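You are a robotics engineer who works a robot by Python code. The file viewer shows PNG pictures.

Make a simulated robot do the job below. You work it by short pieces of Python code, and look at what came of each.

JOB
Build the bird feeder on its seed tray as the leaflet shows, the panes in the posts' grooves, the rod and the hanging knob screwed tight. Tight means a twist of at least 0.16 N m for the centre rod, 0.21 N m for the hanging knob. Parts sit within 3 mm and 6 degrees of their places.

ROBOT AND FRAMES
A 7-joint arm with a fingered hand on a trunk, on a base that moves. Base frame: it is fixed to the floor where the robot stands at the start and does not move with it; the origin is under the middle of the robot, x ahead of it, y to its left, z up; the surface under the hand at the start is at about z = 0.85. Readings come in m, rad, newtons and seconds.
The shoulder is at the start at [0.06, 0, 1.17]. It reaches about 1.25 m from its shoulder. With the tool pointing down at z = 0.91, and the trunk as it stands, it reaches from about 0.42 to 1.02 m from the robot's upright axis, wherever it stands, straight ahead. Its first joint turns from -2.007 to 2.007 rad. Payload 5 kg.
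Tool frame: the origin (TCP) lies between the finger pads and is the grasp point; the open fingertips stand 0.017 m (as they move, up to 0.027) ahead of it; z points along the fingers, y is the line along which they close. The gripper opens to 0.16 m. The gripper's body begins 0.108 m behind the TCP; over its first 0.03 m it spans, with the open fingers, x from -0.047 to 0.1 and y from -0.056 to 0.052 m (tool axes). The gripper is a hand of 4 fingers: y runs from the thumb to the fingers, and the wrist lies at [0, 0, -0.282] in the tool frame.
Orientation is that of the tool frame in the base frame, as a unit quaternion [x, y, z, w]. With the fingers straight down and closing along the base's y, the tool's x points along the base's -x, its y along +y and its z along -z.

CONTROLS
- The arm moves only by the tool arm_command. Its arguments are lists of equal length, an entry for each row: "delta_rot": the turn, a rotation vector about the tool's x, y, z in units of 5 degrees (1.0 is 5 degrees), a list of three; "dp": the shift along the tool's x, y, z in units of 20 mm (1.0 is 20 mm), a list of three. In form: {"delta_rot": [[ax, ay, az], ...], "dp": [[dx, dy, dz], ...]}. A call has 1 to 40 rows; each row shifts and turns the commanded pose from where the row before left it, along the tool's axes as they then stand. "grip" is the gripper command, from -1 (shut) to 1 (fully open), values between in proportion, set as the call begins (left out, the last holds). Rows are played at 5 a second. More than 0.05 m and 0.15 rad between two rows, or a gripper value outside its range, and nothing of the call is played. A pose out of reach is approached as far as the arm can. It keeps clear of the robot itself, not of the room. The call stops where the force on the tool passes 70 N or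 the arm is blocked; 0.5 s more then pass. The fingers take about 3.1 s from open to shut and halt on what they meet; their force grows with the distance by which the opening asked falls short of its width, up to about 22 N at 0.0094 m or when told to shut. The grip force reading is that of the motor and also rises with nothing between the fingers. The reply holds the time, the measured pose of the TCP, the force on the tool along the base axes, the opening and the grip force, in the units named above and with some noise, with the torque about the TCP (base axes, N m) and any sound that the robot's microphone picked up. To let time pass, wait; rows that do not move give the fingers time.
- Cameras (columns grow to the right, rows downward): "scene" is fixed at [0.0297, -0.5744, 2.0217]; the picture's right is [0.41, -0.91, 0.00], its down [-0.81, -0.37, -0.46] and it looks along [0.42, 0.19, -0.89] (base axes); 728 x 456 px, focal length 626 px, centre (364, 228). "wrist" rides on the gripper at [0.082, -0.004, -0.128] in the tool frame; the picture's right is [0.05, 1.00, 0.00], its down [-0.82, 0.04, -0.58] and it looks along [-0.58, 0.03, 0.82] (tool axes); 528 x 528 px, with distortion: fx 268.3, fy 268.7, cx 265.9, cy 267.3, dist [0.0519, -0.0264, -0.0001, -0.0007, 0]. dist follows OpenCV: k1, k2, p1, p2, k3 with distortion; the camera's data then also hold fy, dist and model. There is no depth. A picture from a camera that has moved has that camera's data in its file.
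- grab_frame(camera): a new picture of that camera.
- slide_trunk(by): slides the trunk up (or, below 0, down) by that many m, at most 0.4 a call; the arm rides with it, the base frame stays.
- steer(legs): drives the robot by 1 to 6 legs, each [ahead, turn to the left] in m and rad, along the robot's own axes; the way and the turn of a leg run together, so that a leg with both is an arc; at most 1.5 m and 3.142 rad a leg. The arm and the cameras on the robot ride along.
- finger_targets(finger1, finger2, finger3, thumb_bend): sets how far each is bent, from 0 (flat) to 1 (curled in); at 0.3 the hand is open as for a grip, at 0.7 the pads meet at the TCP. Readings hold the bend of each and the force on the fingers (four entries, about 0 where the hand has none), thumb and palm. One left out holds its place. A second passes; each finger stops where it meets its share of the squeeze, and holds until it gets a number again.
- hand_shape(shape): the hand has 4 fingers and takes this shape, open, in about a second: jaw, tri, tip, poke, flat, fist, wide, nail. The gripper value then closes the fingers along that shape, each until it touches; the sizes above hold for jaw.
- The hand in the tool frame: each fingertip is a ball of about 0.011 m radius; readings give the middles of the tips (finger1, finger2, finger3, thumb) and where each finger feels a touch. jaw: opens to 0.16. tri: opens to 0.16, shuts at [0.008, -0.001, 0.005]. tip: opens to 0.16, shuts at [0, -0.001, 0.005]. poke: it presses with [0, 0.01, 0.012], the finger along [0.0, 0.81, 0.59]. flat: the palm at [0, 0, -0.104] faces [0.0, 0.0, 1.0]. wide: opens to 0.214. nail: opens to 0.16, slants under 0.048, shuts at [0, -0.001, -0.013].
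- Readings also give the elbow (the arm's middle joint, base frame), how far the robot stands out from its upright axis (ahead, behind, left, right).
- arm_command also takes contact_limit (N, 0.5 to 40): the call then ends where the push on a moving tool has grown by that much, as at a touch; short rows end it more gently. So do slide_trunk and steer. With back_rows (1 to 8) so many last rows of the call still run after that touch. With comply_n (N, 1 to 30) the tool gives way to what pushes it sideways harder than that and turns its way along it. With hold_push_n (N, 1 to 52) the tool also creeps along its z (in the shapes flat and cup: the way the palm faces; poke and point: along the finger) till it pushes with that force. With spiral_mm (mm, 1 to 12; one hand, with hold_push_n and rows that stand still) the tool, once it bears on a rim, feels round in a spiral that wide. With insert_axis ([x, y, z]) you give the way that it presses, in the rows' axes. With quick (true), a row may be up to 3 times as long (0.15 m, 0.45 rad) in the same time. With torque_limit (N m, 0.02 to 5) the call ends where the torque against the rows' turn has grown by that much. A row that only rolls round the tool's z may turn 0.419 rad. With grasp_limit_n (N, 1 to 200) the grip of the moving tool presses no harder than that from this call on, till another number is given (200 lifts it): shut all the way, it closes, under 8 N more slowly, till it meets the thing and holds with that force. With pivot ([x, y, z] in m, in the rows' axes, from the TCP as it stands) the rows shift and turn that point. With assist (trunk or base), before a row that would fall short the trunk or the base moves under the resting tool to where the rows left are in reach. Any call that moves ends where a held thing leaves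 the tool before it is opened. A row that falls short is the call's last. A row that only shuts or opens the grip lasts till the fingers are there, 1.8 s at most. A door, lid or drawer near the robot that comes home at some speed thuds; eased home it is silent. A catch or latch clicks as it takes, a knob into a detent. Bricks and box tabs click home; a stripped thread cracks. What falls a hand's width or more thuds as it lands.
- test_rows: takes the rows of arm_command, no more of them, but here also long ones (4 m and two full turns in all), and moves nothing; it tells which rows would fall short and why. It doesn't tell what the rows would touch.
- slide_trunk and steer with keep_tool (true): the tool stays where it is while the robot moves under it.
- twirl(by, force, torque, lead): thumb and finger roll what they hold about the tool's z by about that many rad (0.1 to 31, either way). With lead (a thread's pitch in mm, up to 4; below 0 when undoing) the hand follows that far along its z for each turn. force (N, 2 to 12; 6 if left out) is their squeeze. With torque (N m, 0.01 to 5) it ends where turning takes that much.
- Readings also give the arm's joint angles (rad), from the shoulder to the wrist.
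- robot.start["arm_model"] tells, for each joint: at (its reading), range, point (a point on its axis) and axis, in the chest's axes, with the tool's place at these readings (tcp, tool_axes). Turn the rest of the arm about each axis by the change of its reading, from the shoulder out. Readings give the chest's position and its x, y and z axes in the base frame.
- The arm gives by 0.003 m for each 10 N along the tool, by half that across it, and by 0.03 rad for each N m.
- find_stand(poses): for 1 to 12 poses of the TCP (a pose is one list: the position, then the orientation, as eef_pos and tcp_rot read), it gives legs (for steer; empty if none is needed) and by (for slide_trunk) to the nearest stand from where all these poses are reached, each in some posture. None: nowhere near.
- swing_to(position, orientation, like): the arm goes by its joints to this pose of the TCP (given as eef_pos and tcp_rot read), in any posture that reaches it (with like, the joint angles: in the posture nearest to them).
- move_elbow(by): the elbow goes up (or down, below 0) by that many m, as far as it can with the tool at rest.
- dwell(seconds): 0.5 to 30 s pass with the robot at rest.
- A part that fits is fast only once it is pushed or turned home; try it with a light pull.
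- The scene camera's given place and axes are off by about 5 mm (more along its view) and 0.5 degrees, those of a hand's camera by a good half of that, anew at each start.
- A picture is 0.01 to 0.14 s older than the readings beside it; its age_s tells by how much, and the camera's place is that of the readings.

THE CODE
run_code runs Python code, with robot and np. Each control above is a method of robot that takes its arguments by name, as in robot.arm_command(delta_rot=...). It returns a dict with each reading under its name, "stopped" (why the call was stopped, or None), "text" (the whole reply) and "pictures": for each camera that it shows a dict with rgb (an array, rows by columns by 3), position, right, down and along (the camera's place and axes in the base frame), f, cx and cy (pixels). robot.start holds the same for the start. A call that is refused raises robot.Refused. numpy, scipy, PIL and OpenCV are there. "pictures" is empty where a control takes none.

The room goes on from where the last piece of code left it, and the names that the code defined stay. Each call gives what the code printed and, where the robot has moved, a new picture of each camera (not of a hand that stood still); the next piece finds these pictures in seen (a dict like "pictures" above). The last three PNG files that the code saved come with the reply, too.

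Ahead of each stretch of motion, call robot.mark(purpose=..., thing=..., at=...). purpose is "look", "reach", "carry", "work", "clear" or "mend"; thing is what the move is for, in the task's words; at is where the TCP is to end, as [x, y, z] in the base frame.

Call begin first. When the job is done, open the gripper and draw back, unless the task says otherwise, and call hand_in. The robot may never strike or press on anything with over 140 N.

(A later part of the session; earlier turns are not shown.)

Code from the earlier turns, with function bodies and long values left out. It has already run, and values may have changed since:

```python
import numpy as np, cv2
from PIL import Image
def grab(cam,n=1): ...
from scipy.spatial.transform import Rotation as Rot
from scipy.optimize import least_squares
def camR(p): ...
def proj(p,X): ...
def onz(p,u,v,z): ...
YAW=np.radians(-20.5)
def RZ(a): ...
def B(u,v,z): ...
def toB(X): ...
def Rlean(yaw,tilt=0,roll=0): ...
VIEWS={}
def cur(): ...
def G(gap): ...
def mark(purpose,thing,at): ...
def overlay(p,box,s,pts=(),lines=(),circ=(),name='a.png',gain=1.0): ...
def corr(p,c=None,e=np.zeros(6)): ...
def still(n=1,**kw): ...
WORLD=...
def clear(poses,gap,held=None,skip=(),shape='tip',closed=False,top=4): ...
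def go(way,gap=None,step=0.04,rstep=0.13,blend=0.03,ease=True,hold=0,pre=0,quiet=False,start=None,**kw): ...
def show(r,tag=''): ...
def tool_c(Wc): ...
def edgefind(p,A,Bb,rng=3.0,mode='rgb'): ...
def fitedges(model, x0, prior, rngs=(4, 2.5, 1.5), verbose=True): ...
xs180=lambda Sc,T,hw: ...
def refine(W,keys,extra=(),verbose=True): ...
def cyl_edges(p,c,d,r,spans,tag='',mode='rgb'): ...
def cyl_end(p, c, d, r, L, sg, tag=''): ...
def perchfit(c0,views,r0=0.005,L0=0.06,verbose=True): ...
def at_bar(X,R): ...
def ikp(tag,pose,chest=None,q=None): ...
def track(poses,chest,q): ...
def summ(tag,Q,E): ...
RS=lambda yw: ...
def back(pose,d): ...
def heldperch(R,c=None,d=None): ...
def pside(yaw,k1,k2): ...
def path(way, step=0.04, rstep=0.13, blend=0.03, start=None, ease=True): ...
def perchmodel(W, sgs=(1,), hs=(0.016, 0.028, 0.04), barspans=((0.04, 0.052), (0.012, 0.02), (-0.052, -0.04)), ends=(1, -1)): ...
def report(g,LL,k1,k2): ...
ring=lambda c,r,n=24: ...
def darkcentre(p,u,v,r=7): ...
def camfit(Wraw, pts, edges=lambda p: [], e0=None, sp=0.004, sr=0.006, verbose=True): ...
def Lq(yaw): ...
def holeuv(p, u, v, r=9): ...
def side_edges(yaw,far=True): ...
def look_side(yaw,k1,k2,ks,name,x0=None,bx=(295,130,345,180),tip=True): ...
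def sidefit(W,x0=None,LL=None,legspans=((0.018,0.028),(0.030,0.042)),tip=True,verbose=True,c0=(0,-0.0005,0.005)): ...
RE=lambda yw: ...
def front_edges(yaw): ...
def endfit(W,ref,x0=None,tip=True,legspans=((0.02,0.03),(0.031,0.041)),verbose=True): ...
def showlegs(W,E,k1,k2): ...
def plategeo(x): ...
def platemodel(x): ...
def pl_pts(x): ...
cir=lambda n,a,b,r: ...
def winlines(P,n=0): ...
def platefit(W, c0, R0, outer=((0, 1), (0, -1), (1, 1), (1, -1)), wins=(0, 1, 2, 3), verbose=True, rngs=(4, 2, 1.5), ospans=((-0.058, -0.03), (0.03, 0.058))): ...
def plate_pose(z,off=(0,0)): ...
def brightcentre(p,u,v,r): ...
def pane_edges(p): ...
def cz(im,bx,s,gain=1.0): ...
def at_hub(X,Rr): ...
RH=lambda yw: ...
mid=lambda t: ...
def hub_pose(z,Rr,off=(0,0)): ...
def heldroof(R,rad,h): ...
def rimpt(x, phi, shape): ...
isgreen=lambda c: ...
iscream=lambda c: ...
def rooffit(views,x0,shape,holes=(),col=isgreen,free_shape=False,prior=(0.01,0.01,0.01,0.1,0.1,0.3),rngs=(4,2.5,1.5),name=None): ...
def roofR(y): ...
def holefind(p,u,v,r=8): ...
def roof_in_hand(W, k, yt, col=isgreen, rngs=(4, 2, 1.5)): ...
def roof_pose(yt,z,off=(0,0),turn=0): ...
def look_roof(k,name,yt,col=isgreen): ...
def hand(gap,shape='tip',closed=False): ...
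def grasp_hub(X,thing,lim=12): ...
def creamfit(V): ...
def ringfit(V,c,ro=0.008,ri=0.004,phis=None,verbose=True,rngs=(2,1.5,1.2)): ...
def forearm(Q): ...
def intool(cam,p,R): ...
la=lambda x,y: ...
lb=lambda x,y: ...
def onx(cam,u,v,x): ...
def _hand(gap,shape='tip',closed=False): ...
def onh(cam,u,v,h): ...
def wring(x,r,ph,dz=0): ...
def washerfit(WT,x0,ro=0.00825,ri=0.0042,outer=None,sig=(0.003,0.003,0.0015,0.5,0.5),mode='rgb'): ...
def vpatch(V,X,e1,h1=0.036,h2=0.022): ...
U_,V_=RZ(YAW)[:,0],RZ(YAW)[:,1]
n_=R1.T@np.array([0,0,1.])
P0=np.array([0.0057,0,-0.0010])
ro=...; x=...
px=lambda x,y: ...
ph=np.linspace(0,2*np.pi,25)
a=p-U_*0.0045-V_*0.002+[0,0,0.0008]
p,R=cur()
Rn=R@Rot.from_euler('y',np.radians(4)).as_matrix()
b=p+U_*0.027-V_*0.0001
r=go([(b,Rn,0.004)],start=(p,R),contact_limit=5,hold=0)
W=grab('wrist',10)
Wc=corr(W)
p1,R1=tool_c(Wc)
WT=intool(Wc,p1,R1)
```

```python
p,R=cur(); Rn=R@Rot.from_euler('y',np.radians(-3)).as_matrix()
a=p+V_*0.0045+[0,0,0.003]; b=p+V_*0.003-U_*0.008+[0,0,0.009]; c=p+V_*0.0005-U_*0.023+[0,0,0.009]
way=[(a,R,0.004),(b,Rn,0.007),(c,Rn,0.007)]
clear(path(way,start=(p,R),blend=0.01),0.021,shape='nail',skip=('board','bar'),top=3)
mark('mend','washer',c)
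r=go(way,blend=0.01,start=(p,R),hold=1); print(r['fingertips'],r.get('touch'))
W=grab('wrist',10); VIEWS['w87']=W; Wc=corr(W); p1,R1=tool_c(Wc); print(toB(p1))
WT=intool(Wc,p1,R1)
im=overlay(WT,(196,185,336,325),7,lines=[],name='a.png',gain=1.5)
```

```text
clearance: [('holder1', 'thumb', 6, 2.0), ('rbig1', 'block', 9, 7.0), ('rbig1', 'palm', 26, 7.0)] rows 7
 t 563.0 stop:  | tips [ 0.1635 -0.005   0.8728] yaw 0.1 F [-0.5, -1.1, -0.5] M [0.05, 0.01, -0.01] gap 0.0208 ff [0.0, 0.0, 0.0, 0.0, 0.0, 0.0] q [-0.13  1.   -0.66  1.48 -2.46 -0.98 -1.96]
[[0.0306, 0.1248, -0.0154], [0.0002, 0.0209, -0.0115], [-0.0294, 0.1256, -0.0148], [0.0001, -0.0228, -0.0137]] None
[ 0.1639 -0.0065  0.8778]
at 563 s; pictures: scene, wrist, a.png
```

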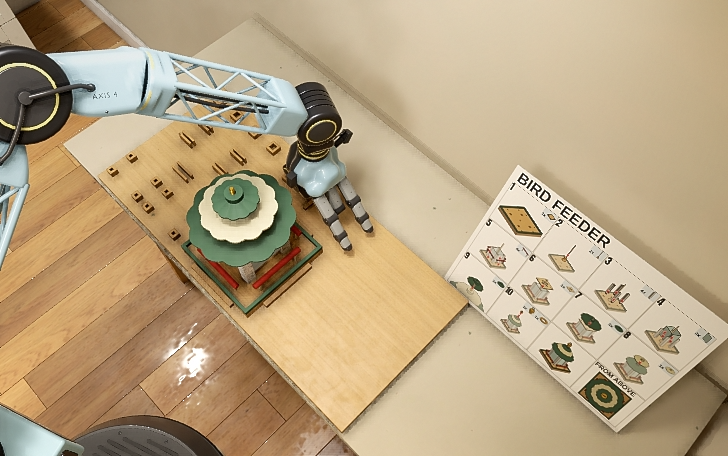

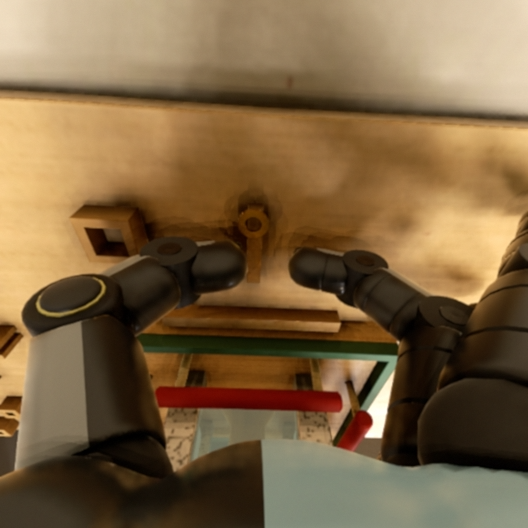

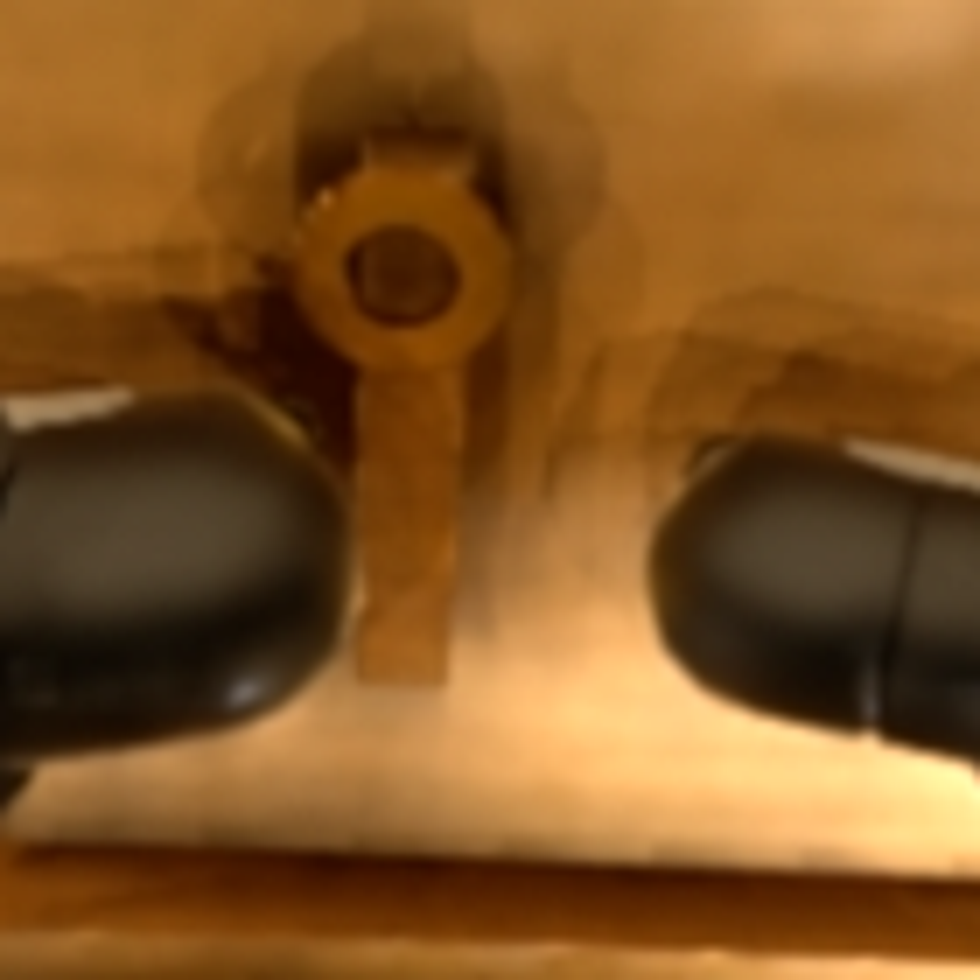

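```python
from scipy.ndimage import gaussian_filter
from scipy.optimize import minimize
REF=corr(VIEWS['w84']); pR,RR=tool_c(REF); zb=pR[2]+0.0007   # board level in this frame: low nail corner
REF=corr(VIEWS['w84'],e=np.r_[0,0,0.87-zb,0,0,0]); pR,RR=tool_c(REF); print(toB(pR))
px=lambda x,y:(60+x/3,80+y/3)
feat=[('bar-',(620,650),0.878,0.007),('holdA',(52,457),0.882,0.005),('holdB',(235,460),0.882,0.004),('holdC',(95,487),0.882,0.004),('batL',(330,757),0.881,0.007),('batR',(890,772),0.881,0.007)]
FX=[(n,onz(REF,*px(*q),z),h) for n,q,z,h in feat]
for n,X,h in FX: print(n,toB(X))
# straight edges of fixed things, fitted in the reference view, then used to place other views
def E(V,a,b,nm,mode='rgb'): return (V,B(*a),B(*b),mode,0.3,nm)
def edges_model(V,g):
    bu,bv,bw,hu,hv,tu,tv0,tv1,eu,ru=g
    L=[E(V,(bu,bv-0.003,.878),(bu,bv+0.003,.878),'barend')]
    for s in(-1,1): L+=[E(V,(bu+0.002,bv+s*bw,.878),(bu+0.010,bv+s*bw,.878),'barside')]
    L+=[E(V,(hu,hv-0.02,.882),(hu,hv-0.004,.882),'holdfront'),E(V,(hu-0.002,hv,.882),(hu-0.008,hv,.882),'holdside')]
    for a,b in((-0.04,-0.025),(-0.01,0.01),(0.025,0.04)): L+=[E(V,(tu,a,.881),(tu,b,.881),'batten')]
    for a,b in((-0.09,-0.06),(-0.02,0.02),(0.06,0.09)): L+=[E(V,(eu,a,.87),(eu,b,.87),'edge')]
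    for a,b in((-0.06,-0.04),(-0.01,0.01),(0.04,0.06)): L+=[E(V,(ru,a,.897),(ru,b,.897),'rim')]
    return L
print(toB(onz(REF,264,111,0.87)),toB(onz(REF,264,372,0.897)),toB(onz(REF,*px(600,795),0.881)))
ims=[overlay(V,(60,80,460,420),2,pts=[X for n,X,h in FX],name=None,gain=1.2) for V in (REF,corr(VIEWS['w87']))]
Image.fromarray(np.hstack(ims)).save('a.png')
```

```text
[0.166  0.0015 0.8693]
bar- [0.1403 0.0013 0.878 ]
holdA [0.1825 0.0928 0.882 ]
holdB [0.1835 0.0647 0.882 ]
holdC [0.1772 0.0881 0.882 ]
batL [0.1081 0.0628 0.881 ]
batR [ 0.1086 -0.0606  0.881 ]
[0.2355 0.0073 0.87  ] [0.0903 0.0005 0.897 ] [0.0968 0.0036 0.881 ]
at 563 s; pictures: a.png
```

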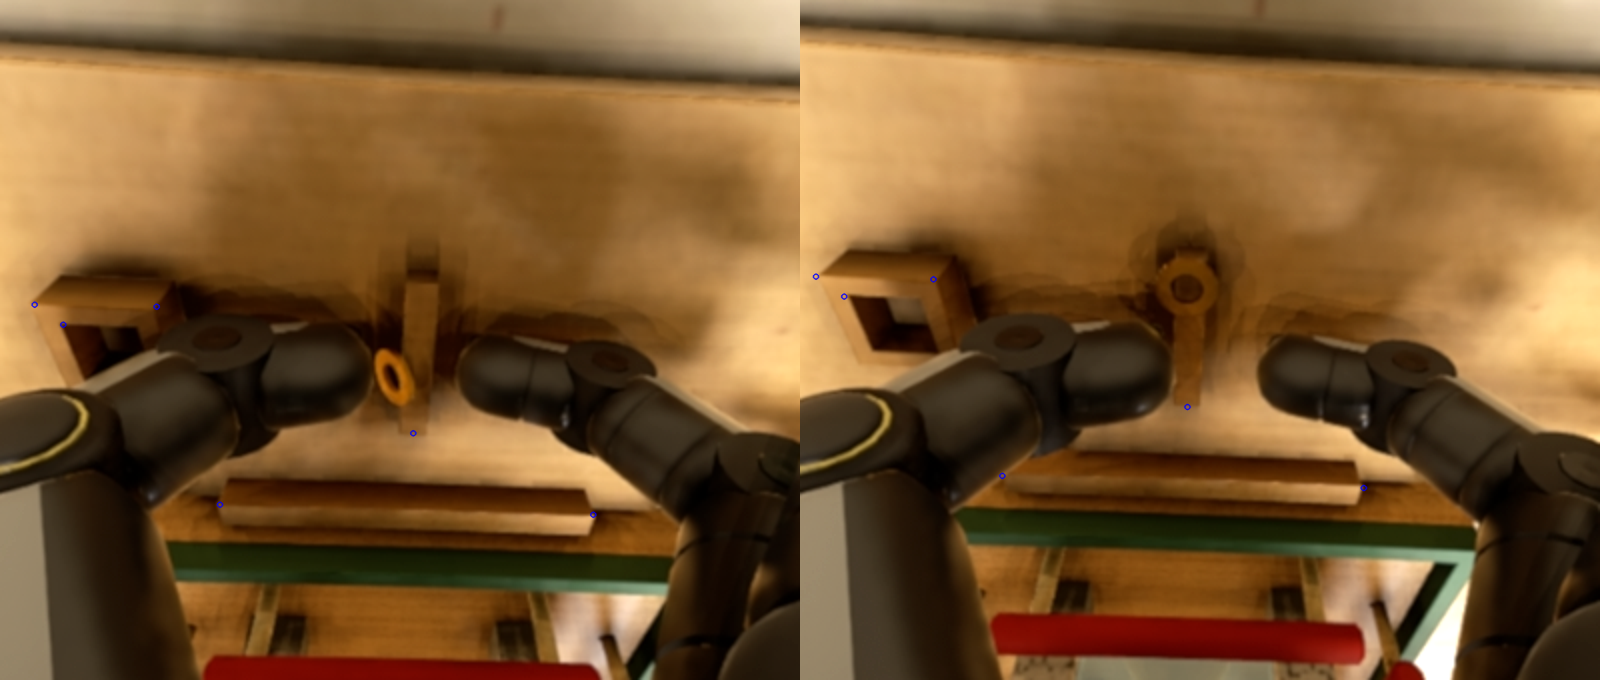

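```python
px2=lambda x,y:(60+x/2,80+y/2)
Xb=onz(REF,*px2(400,484),0.87); zs=np.linspace(0.87,0.895,101); e=[abs(proj(REF,np.r_[Xb[:2],z])[1]-px2(400,509)[1]) for z in zs]; zbat=zs[np.argmin(e)]; print('batten',toB(Xb),zbat)
# edges as pixel segments in the reference view with their heights
SEG=[((150,58),(250,63),.87),((380,71),(480,77),.87),((600,85),(700,92),.87),
 ((45,305),(145,307),.882),((72,324),(128,326),.882),((40,315),(58,355),.882),((66,330),(76,355),.882),
 ((402,433),(424,434),.878),((437,292),(434,335),.878),((407,290),(405,330),.878),((431,395),(428,428),.878),
 ((250,480),(350,483),.87),((450,486),(560,489),.87),((250,505),(350,508),zbat),((450,511),(570,514),zbat),((250,527),(350,529),zbat),((450,532),(570,534),zbat),((592,517),(590,531),zbat),
 ((220,582),(340,586),.897),((480,591),(620,595),.897)]
SEG3=[]
for a,b,z in SEG:
    A_,B2=onz(REF,*px2(*a),z),onz(REF,*px2(*b),z)
    for it in range(2):
        q,g=edgefind(REF,A_,B2,2.0,'rgb'); d=onz(REF,*q,z)-(A_+B2)/2; A_,B2=A_+d,B2+d
    SEG3.append((A_,B2))
def reg(raw,skip=(),verbose=True,x0=None):
    V0=corr(raw); x0=np.zeros(6) if x0 is None else x0; x=x0.copy(); S_=[s for i,s in enumerate(SEG3) if i not in skip]
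    for rng in (4,2.5,1.5):
        V=corr(raw,e=x); ob=[edgefind(V,a,b,rng,'rgb')[0] for a,b in S_]
        def f(x):
            V=corr(raw,e=x); out=[]
            for (A_,B2),q in zip(S_,ob):
                m=(A_+B2)/2; h=(B2-A_)*0.2; a,b=proj(V,m-h),proj(V,m+h); d=(b-a)/np.linalg.norm(b-a); out.append((d[0]*(q-a)[1]-d[1]*(q-a)[0])/0.25)
            return np.r_[out,x[:3]/0.004,x[3:]/0.002]
        s=least_squares(f,x,x_scale=0.001,loss='soft_l1'); x=s.x
    V=corr(raw,e=x); p_,R_=tool_c(V)
    if verbose: print('res',np.round(s.fun[:len(S_)]*0.25,1),'\n e',x,'tcp',toB(p_),'dz vs ref %.2f mm'%((p_[2]-pR[2])*1000),'sd',np.sqrt(np.diag(np.linalg.pinv(s.jac.T@s.jac)))[:3])
    return V,p_,R_
for k in ('w81','w82','w85','w87'):
    print(k); V,p_,R_=reg(VIEWS[k],x0=np.array([0,0.002,0.002,0,0,0.]),skip=(8,9) if k=='w87' else ())
overlay(V,(60,80,460,420),3,lines=[list(s) for s in SEG3],name='a.png',gain=1.2);
def ringfit2(V,c,ro=0.008,ri=0.004,po=None,pi=None):
    x0=np.r_[c[:2],ro,ri]; po=np.arange(0,360,22.5) if po is None else po; pi=np.arange(0,360,30) if pi is None else pi
    def model(x):
        out=[]
        for r,nm,phis in ((x[2],'o',po),(x[3],'i',pi)):
            for f in np.radians(phis):
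                P=lambda t:np.r_[x[:2],c[2]]+r*(RZ(YAW)@np.array([np.cos(t),np.sin(t),0])); out.append((V,P(f-0.15),P(f+0.15),'rgb',0.3,nm))
        return out
    x,sd=fitedges(model,x0,lambda x:(x-x0)/0.005,rngs=(2,1.5,1.2),verbose=False); print('washer',toB(np.r_[x[:2],c[2]]),x[2:]*1000); return np.r_[x[:2],c[2]],x[2:]
cw,rr=ringfit2(V,onz(V,196+404/7,185+273/7,0.8796),po=[45,65,85,105,125,140,220,235,255,275,295,315])
```

```text
batten [0.1077 0.0042 0.87  ] 0.8805000000000001
w81
res [ 0.1  0.  -0.1  0.1 -0.1  0.  -0.  -0.2 -0.1 -0.1  0.3  0.1  0.1 -0.   0.  -0.1  0.   0.  -0.1  0.2] 
 e [ 0.001   0.0019  0.0022  0.0011 -0.0007  0.0006] tcp [0.1661 0.0011 0.8697] dz vs ref 0.43 mm sd [0.0002 0.0003 0.0002]
w82
res [ 0.2  0.1 -0.2 -0.6  0.   0.1 -0.  -0.2  0.  -0.4  0.1  0.1  0.1  0.  -0.  -0.  -0.1 -0.  -0.   0.2] 
 e [ 0.0011  0.0011  0.0026  0.0003 -0.0012  0.0001] tcp [0.1663 0.0004 0.8704] dz vs ref 1.10 mm sd [0.0002 0.0003 0.0003]
w85
res [-0.3 -0.6 -0.1  0.7  1.3 -1.4 -1.4  0.4  0.5 -0.2  0.6  0.4  0.4  0.2  0.2  0.   0.1  1.3 -0.5 -0.4] 
 e [-0.0011  0.      0.001   0.001  -0.0013 -0.0013] tcp [ 0.1582 -0.0066  0.8692] dz vs ref -0.12 mm sd [0.0003 0.0003 0.0004]
w87
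res [ 0.   0.  -0.  -1.3  0.3  0.1 -0.1 -0.1  0.   0.1  0.1  0.2 -0.1 -0.  -0.1 -0.  -0.   0. ] 
 e [ 0.001  -0.0007  0.0027 -0.0003 -0.0003 -0.0002] tcp [ 0.1652 -0.0068  0.8804] dz vs ref 11.13 mm sd [0.0002 0.0003 0.0003]
washer [0.1828 0.0021 0.8796] [8.2972 4.4212]
at 563 s; pictures: a.png
```

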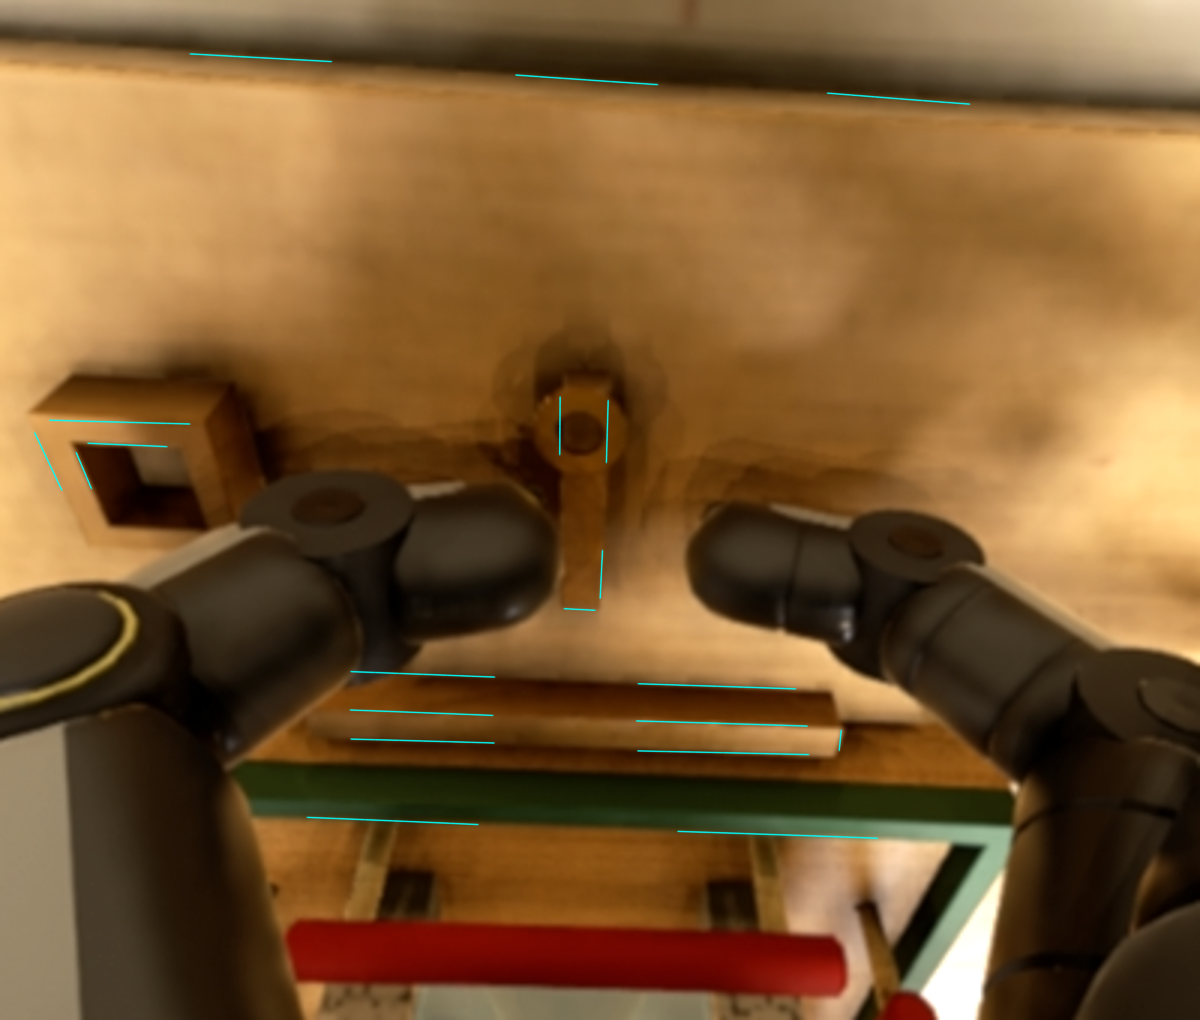

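```python
Rn=Rlean(360); t=B(0.1828,0.0001,0.8767)
way=[(B(0.168,-0.0005,0.8805),Rlean(360,3),0.004),(B(0.179,0.0001,0.879),Rlean(360,0.5),0.005),(t,Rn,0.0025)]
mark('mend','washer',t)
r=go(way,gap=0.016,blend=0.01,start=(p_,R_),hold=2); print(r['fingertips'],r.get('touch'))
W=grab('wrist',10); VIEWS['w88']=W
V,p_,R_=reg(W,skip=(8,9),x0=np.array([0.001,0.001,0.002,0,0,0.])); print('lean',np.degrees(R_[:,2]@U_),np.degrees(R_[:,2]@V_))
cw,rr=ringfit2(V,cw,po=[-45,-25,25,45,135,155,205,225]); print('washer in tool',R_.T@(cw-p_))
overlay(V,(60,80,460,420),3,lines=[list(s) for s in SEG3],name='b.png',gain=1.2)
overlay(V,(196,205,336,325),8,lines=[],name='a.png',gain=1.8);
```

```text
t 565.1 stop:  | tips [ 0.1815 -0.0001  0.8687] yaw -0.0 F [0.9, 0.6, -0.2] M [-0.02, 0.0, 0.03] gap 0.0157 ff [0.0, 0.1, 0.1, 0.0, 0.0, 0.0] q [-0.13  1.   -0.66  1.49 -2.44 -0.91 -1.97]
    {'mean force': [0.0, 0.25, -0.07]}
[[0.0306, 0.1248, -0.0154], [0.0004, 0.0185, -0.0116], [-0.0294, 0.1256, -0.0148], [-0.0003, -0.0205, -0.014]] None
res [ 0.2 -0.2 -0.3  0.3 -1.  -0.1 -0.2  0.5  0.   0.3  0.2  0.   0.1  0.   0.   1.  -0.2 -0. ] 
 e [ 0.0005  0.0013  0.0028  0.0008 -0.0027  0.0001] tcp [0.1819 0.0001 0.8763] dz vs ref 6.96 mm sd [0.0003 0.0004 0.0004]
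lean -0.16821432725051205 -0.2702771185066628
washer [0.1824 0.0029 0.8796] [8.648  4.3619]
washer in tool [ 0.0005 -0.0028 -0.0034]
at 565 s; pictures: scene, wrist, b.png, a.png
```

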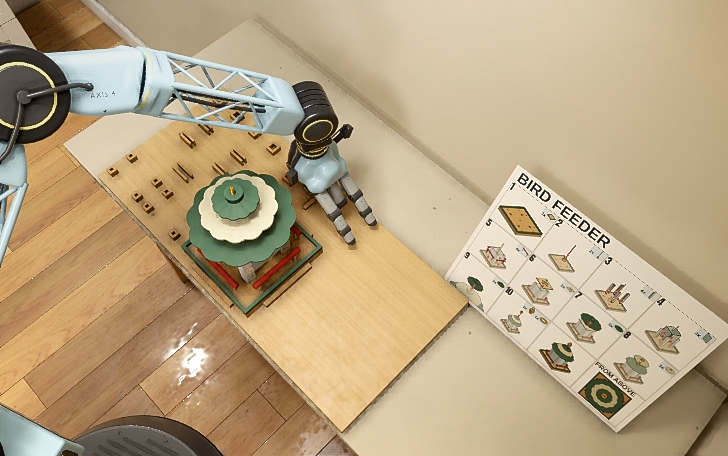

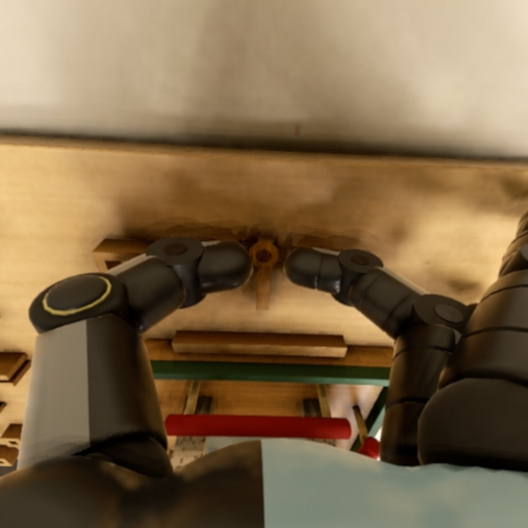

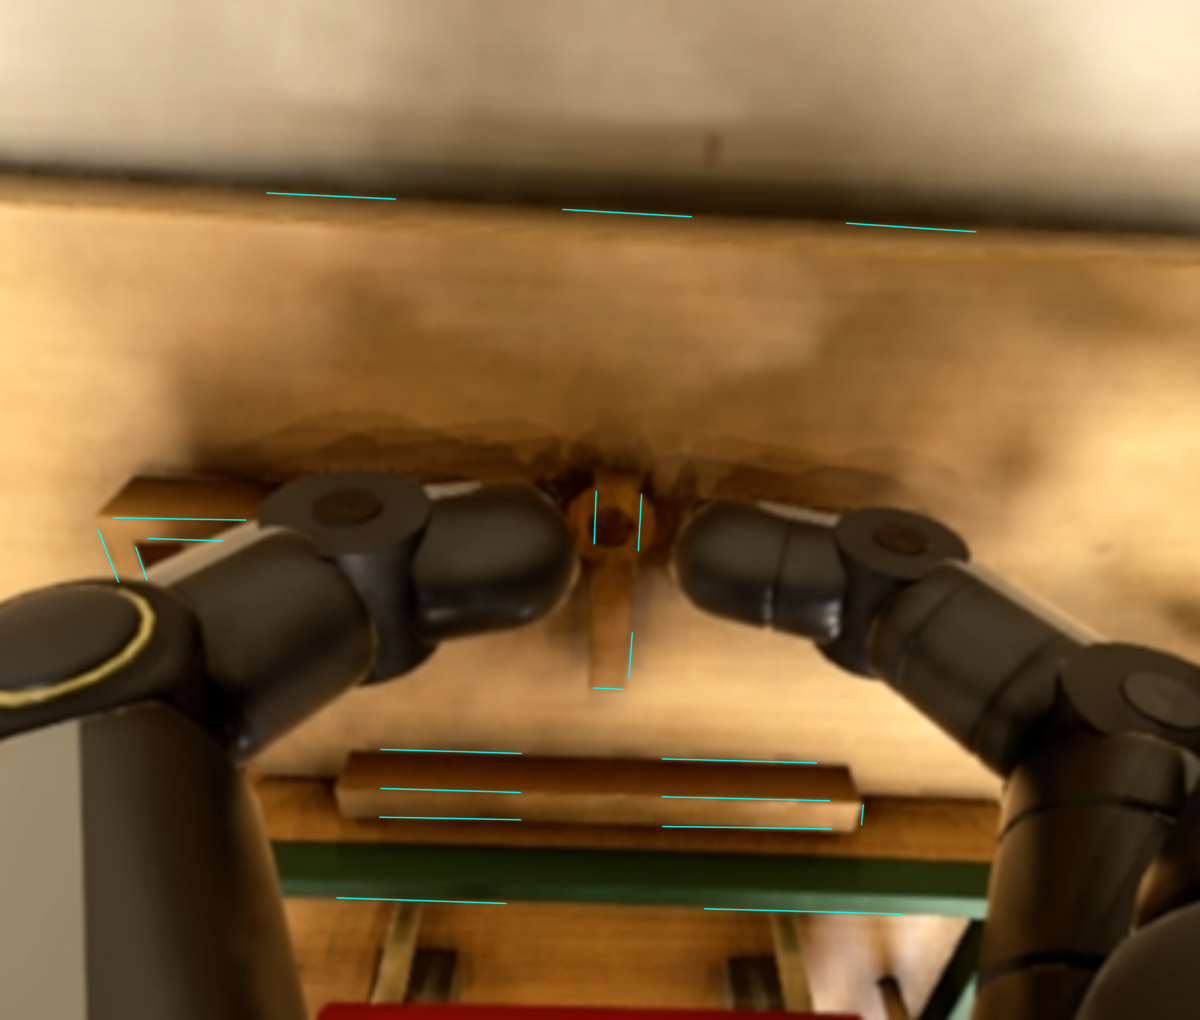

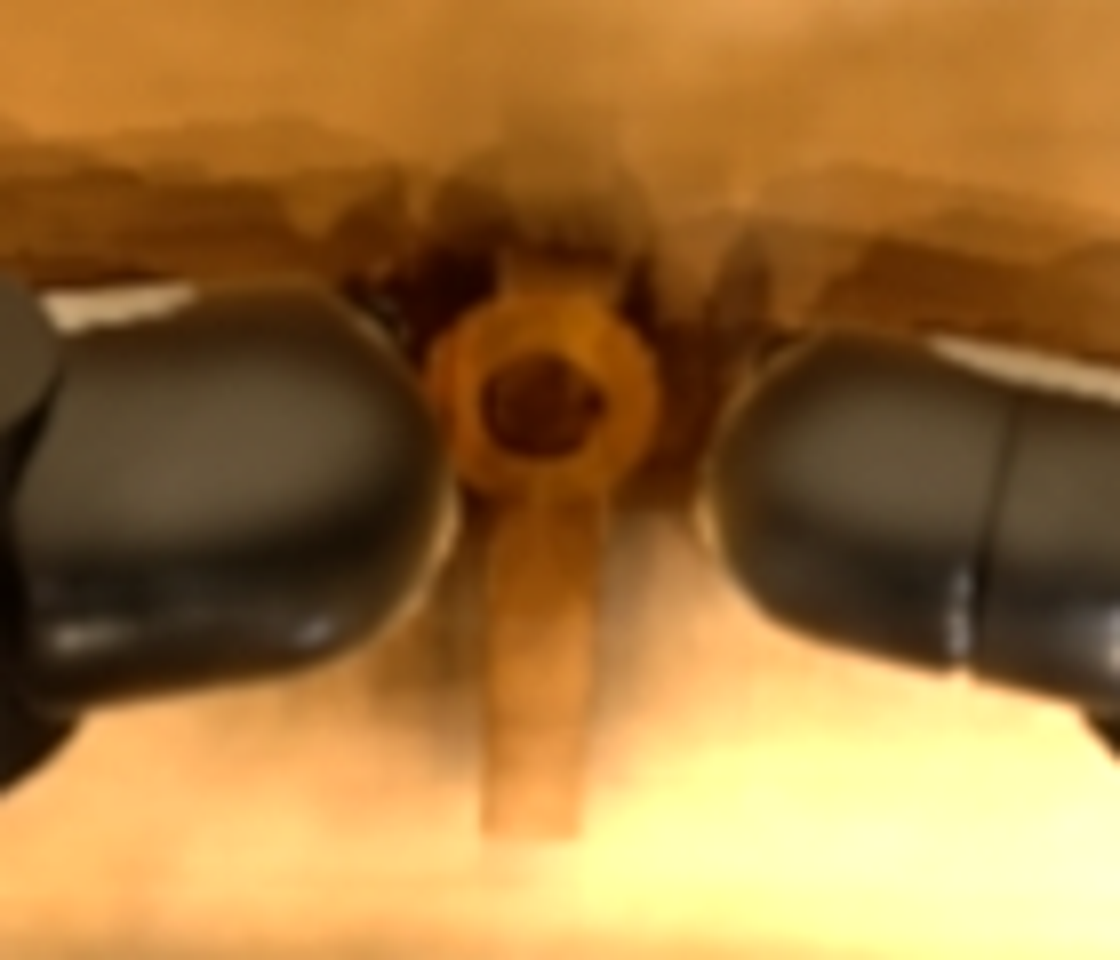

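```python
mark('reach','washer',cur()[0])
r=still(2,grip=G(0.0068),grasp_limit_n=4); show(r); print(r['fingertips'],r.get('touch'),r['gripper_force'])
W=grab('wrist',10); VIEWS['w89']=W; Wc=corr(W); p1,R1=tool_c(Wc); WT=intool(Wc,p1,R1)
overlay(WT,(226,220,306,300),12,lines=[],name='a.png',gain=1.8);
```

```text
t 566.7 stop:  | tips [0.1815 0.     0.8687] yaw -0.0 F [-0.3, -0.2, 0.1] M [0.01, -0.04, 0.02] gap 0.0083 ff [0.0, 1.5, 0.0, 0.0, 2.7, 0.1] q [-0.13  1.   -0.66  1.49 -2.44 -0.91 -1.97]
    {'mean force': [0.01, 0.2, -0.03]}
[[0.03, 0.1128, -0.0048], [-0.0002, 0.0135, -0.0126], [-0.0308, 0.1126, -0.0052], [-0.0002, -0.0163, -0.0146]] [None, [0.001, 0.0044, -0.004], None, [0.0002, -0.0087, -0.0043]] 4.1
at 567 s; pictures: scene, wrist, a.png
```

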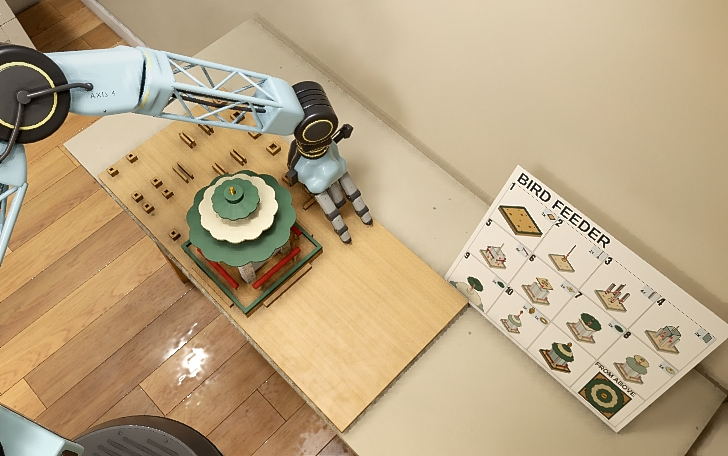

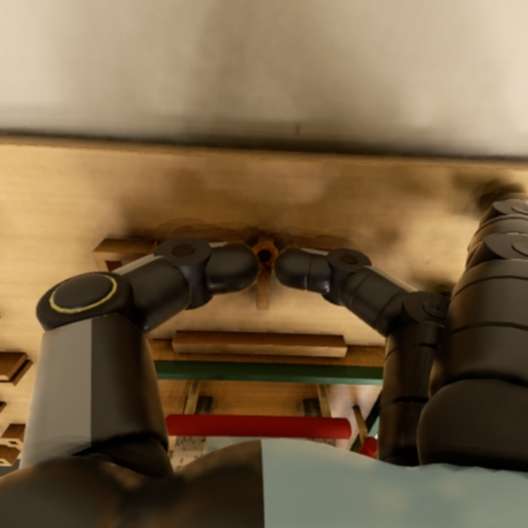

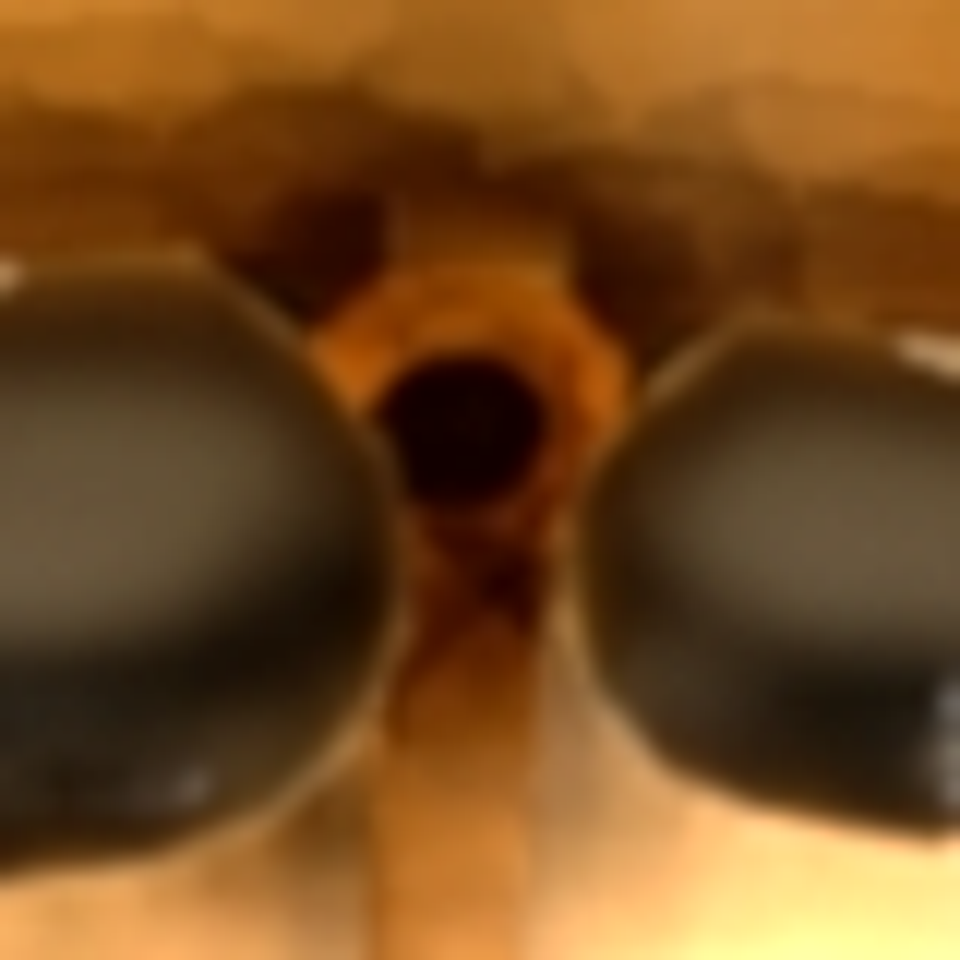

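```python
p,R=cur(); t=p+[0,0,0.022]+U_*0.001
mark('carry','washer',t)
r=go([(t,R,0.008)],start=(p,R)); print(r['fingertips'],r.get('touch'),r['gripper_force'])
W=grab('wrist',12); VIEWS['w90']=W; Wc=corr(W); p1,R1=tool_c(Wc); WT=intool(Wc,p1,R1)
overlay(WT,(226,220,306,300),12,lines=[],name='a.png',gain=1.6);
```

```text
t 568.5 stop: stopped in row 5: the held thing left the tool; the commanded pose is  | tips [0.1829 0.0008 0.8898] yaw -0.1 F [0.4, 0.1, 0.0] M [0.0, 0.0, 0.01] gap 0.0059 ff [0.1, 0.0, 0.0, 0.0, 0.1, 0.1] q [-0.14  0.97 -0.68  1.49 -2.45 -0.93 -1.96]
[[0.0299, 0.1229, -0.0127], [0.0006, 0.0144, -0.0128], [-0.03, 0.1254, -0.0159], [0.0002, -0.0161, -0.0134]] None 0.0
at 568 s; pictures: scene, wrist, a.png
```

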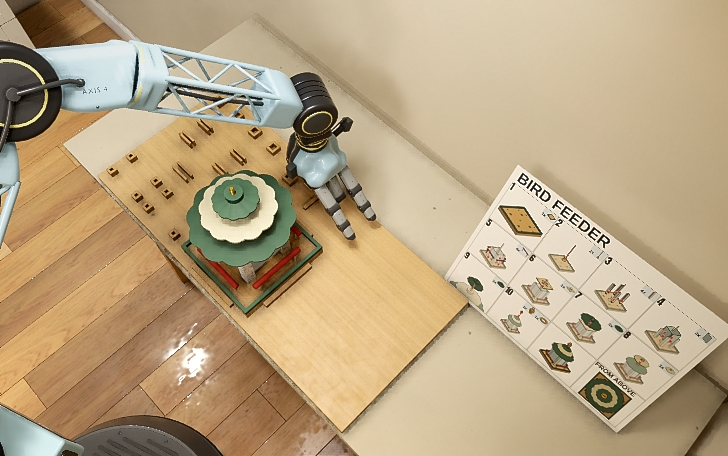

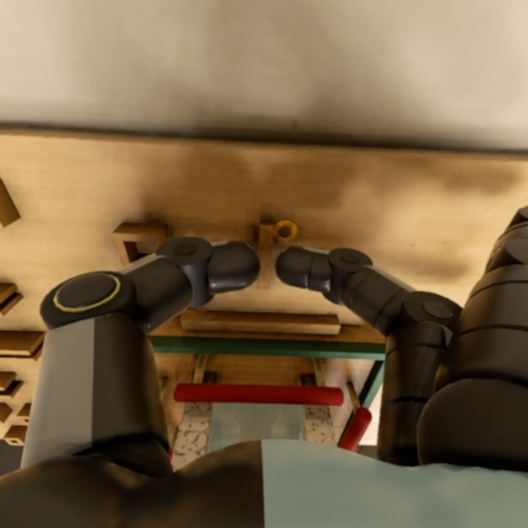

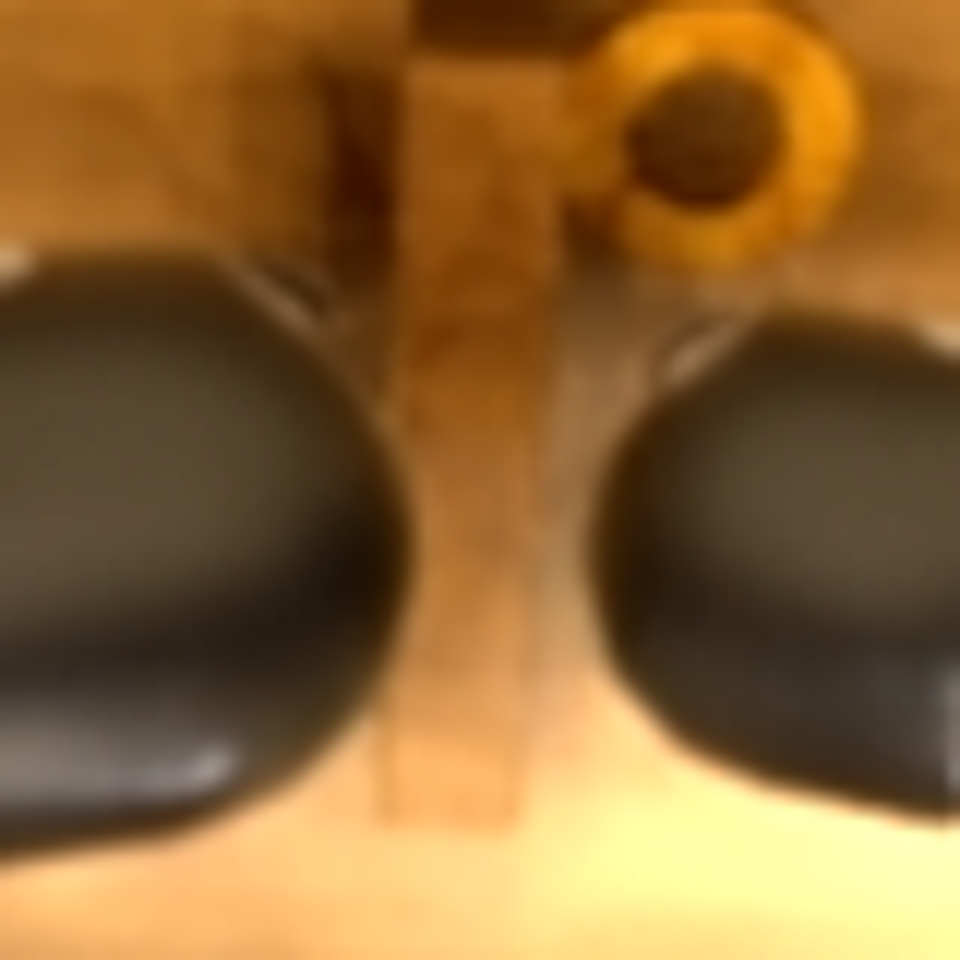

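```python
V,p_,R_=reg(W,skip=(),x0=np.array([0.001,0.001,0.002,0,0,0.]))
VB=dict(V); Rb=RZ(YAW).T@camR(V); VB.update(position=toB(V['position']),right=Rb[:,0],down=Rb[:,1],along=Rb[:,2])
c0_=toB(onz(V,226+705/12,220+135/12,0.875)); print(c0_)
def wringB(x,r,ph,dz=0):
    Rw=Rot.from_rotvec([x[3],x[4],0]).as_matrix(); return x[:3]+Rw@np.array([r*np.cos(ph),r*np.sin(ph),-dz])
ph=np.linspace(0,2*np.pi,25); ims=[]
for t0 in (0.0,0.45):
    x,sd=washerfit(VB,np.r_[c0_,t0,0],ro=0.00828,ri=0.00425,outer=np.r_[-170:41:20,150,170],sig=(0.003,0.003,0.003,0.3,0.3)); print(x[:3],np.degrees(x[3:]),sd)
    ims.append(overlay(VB,(250,200,320,270),10,lines=[[wringB(x,r_,f) for f in ph] for r_ in (0.00828,0.00425)],name=None,gain=1.2))
Image.fromarray(np.hstack([cz(W['rgb'],(250,200,320,270),10,1.2),ims[1]])).save('a.png')
print(toB(onz(V,226+485/12,220+58/12,0.878)),toB(onz(V,226+565/12,220+60/12,0.878)))
```

```text
res [ 0.1 -0.  -0.2 -1.   0.4  0.3 -0.5  0.5 -0.1  0.2 -0.8  0.2  0.4 -0.1 -0.  -0.2 -0.   0.7 -0.2  0.1] 
 e [ 0.0002  0.001   0.0032  0.0011 -0.0002  0.0007] tcp [0.1827 0.0004 0.8981] dz vs ref 28.75 mm sd [0.0003 0.0004 0.0004]
[ 0.185  -0.0101  0.875 ]
edges [('i', 0.4), ('i', 0.1), ('i', -0.2), ('i', 0.2), ('i', 0.3), ('i', 0.4), ('i', 0.7), ('i', 0.6), ('i', 0.3), ('i', 0.4), ('i', 0.4), ('i', 0.3), ('o', -0.0), ('o', -0.1), ('o', 0.1), ('o', -0.3), ('o', -0.4), ('o', -0.2), ('o', -0.2), ('o', -0.1), ('o', 0.2), ('o', -0.0), ('o', -0.1), ('o', -0.7), ('o', -0.5)]
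[ 0.1838 -0.0103  0.8732] [-0.4811 -4.5947] [0.0011 0.0003 0.0022 0.0431 0.0336]
edges [('i', 0.4), ('i', 0.1), ('i', -0.2), ('i', 0.2), ('i', 0.3), ('i', 0.4), ('i', 0.6), ('i', 0.5), ('i', 0.3), ('i', 0.3), ('i', 0.5), ('i', 0.3), ('o', 0.0), ('o', -0.1), ('o', 0.1), ('o', -0.2), ('o', -0.3), ('o', -0.2), ('o', -0.3), ('o', -0.1), ('o', 0.1), ('o', -0.0), ('o', -0.1), ('o', -0.7), ('o', -0.5)]
[ 0.1837 -0.0103  0.8731] [ 0.7297 -4.8076] [0.0011 0.0003 0.0022 0.0409 0.0322]
[0.1904 0.0018 0.878 ] [ 0.1905 -0.0023  0.878 ]
at 568 s; pictures: a.png
```

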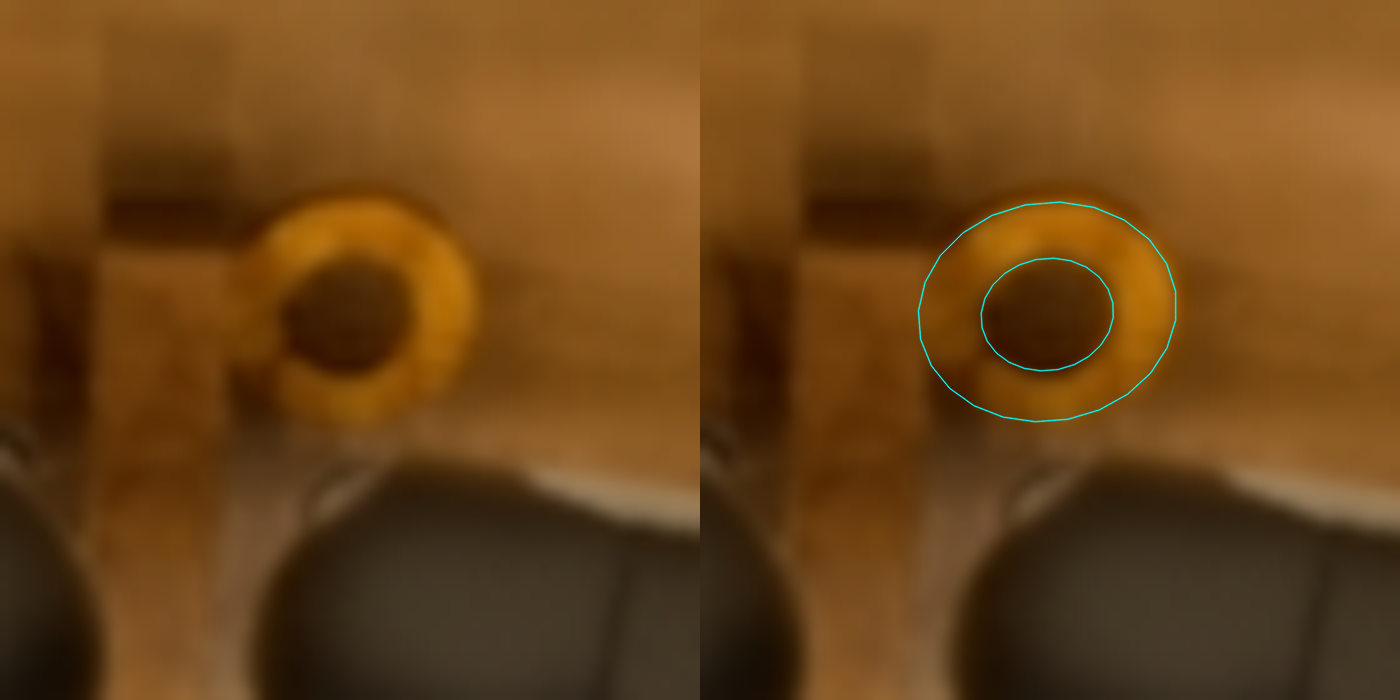

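```python
cw,rr=ringfit2(V,onz(V,250+348/10,200+314/10,0.8716),po=np.r_[-160:41:20,160]); wb=toB(cw)
Rn=Rlean(360,2.5); t=B(wb[0]-0.0165,wb[1]+0.0015+0.0103,0.869); print(toB(t))
way=[(t+[0,0,0.016],Rn,0.008),(t+[0,0,0.004],Rn,0.005),(t-[0,0,0.004],Rn,0.0015)]
WORLD['bar']=(0.1655,0.0016,0.025,0.004,0.87,0.878)
clear(path(way[:2]+[(t,Rn)],blend=0.01,start=(p_,R_)),0.016,shape='nail',skip=('board',),top=4)
mark('mend','washer',t)
r=go(way,gap=0.016,blend=0.01,start=(p_,R_),contact_limit=1.5); print(r['fingertips'],r.get('touch'))
W=grab('wrist',8); VIEWS['w91']=W
V,p_,R_=reg(W,skip=(),x0=np.array([0.001,0.001,0.002,0,0,0.]))
overlay(V,(196,185,336,325),7,lines=[ring(cw,0.0083)],name='a.png',gain=1.8);
```

```text
washer [ 0.1829 -0.0106  0.8716] [8.0624 4.4123]
[0.1664 0.0012 0.869 ]
clearance: [('holder1', 'thumb', 3, 8.0), ('bar', 'thumb', 4, 8.0), ('bar', 'finger', 4, 8.0), ('rbig1', 'block', 6, 5.0)] rows 8
 t 571.1 stop: stopped in row 10: the force on the tool changed by as much as was ask | tips [0.166  0.003  0.8616] yaw -0.1 F [0.0, -0.4, 0.6] M [0.01, 0.01, -0.01] gap 0.0152 ff [0.1, 0.6, 0.1, 0.0, 0.0, 0.0] q [-0.13  1.   -0.65  1.51 -2.44 -0.93 -1.97]
[[0.0299, 0.1229, -0.0127], [-0.0003, 0.0183, -0.0117], [-0.03, 0.1254, -0.0159], [-0.0009, -0.0199, -0.0145]] [None, [0.0034, 0.0135, 0.0001], None, None]
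res [ 0.3  0.  -0.  -0.2 -0.1  0.2  0.1 -0.  -0.1 -0.  -0.4 -0.  -0.1 -0.1  0.1 -0.1  0.   0.1 -0.   0.1] 
 e [ 0.0006 -0.0007  0.003   0.0003  0.0009  0.0016] tcp [0.1669 0.0008 0.8696] dz vs ref 0.30 mm sd [0.0002 0.0002 0.0002]
at 571 s; pictures: scene, wrist, a.png
```

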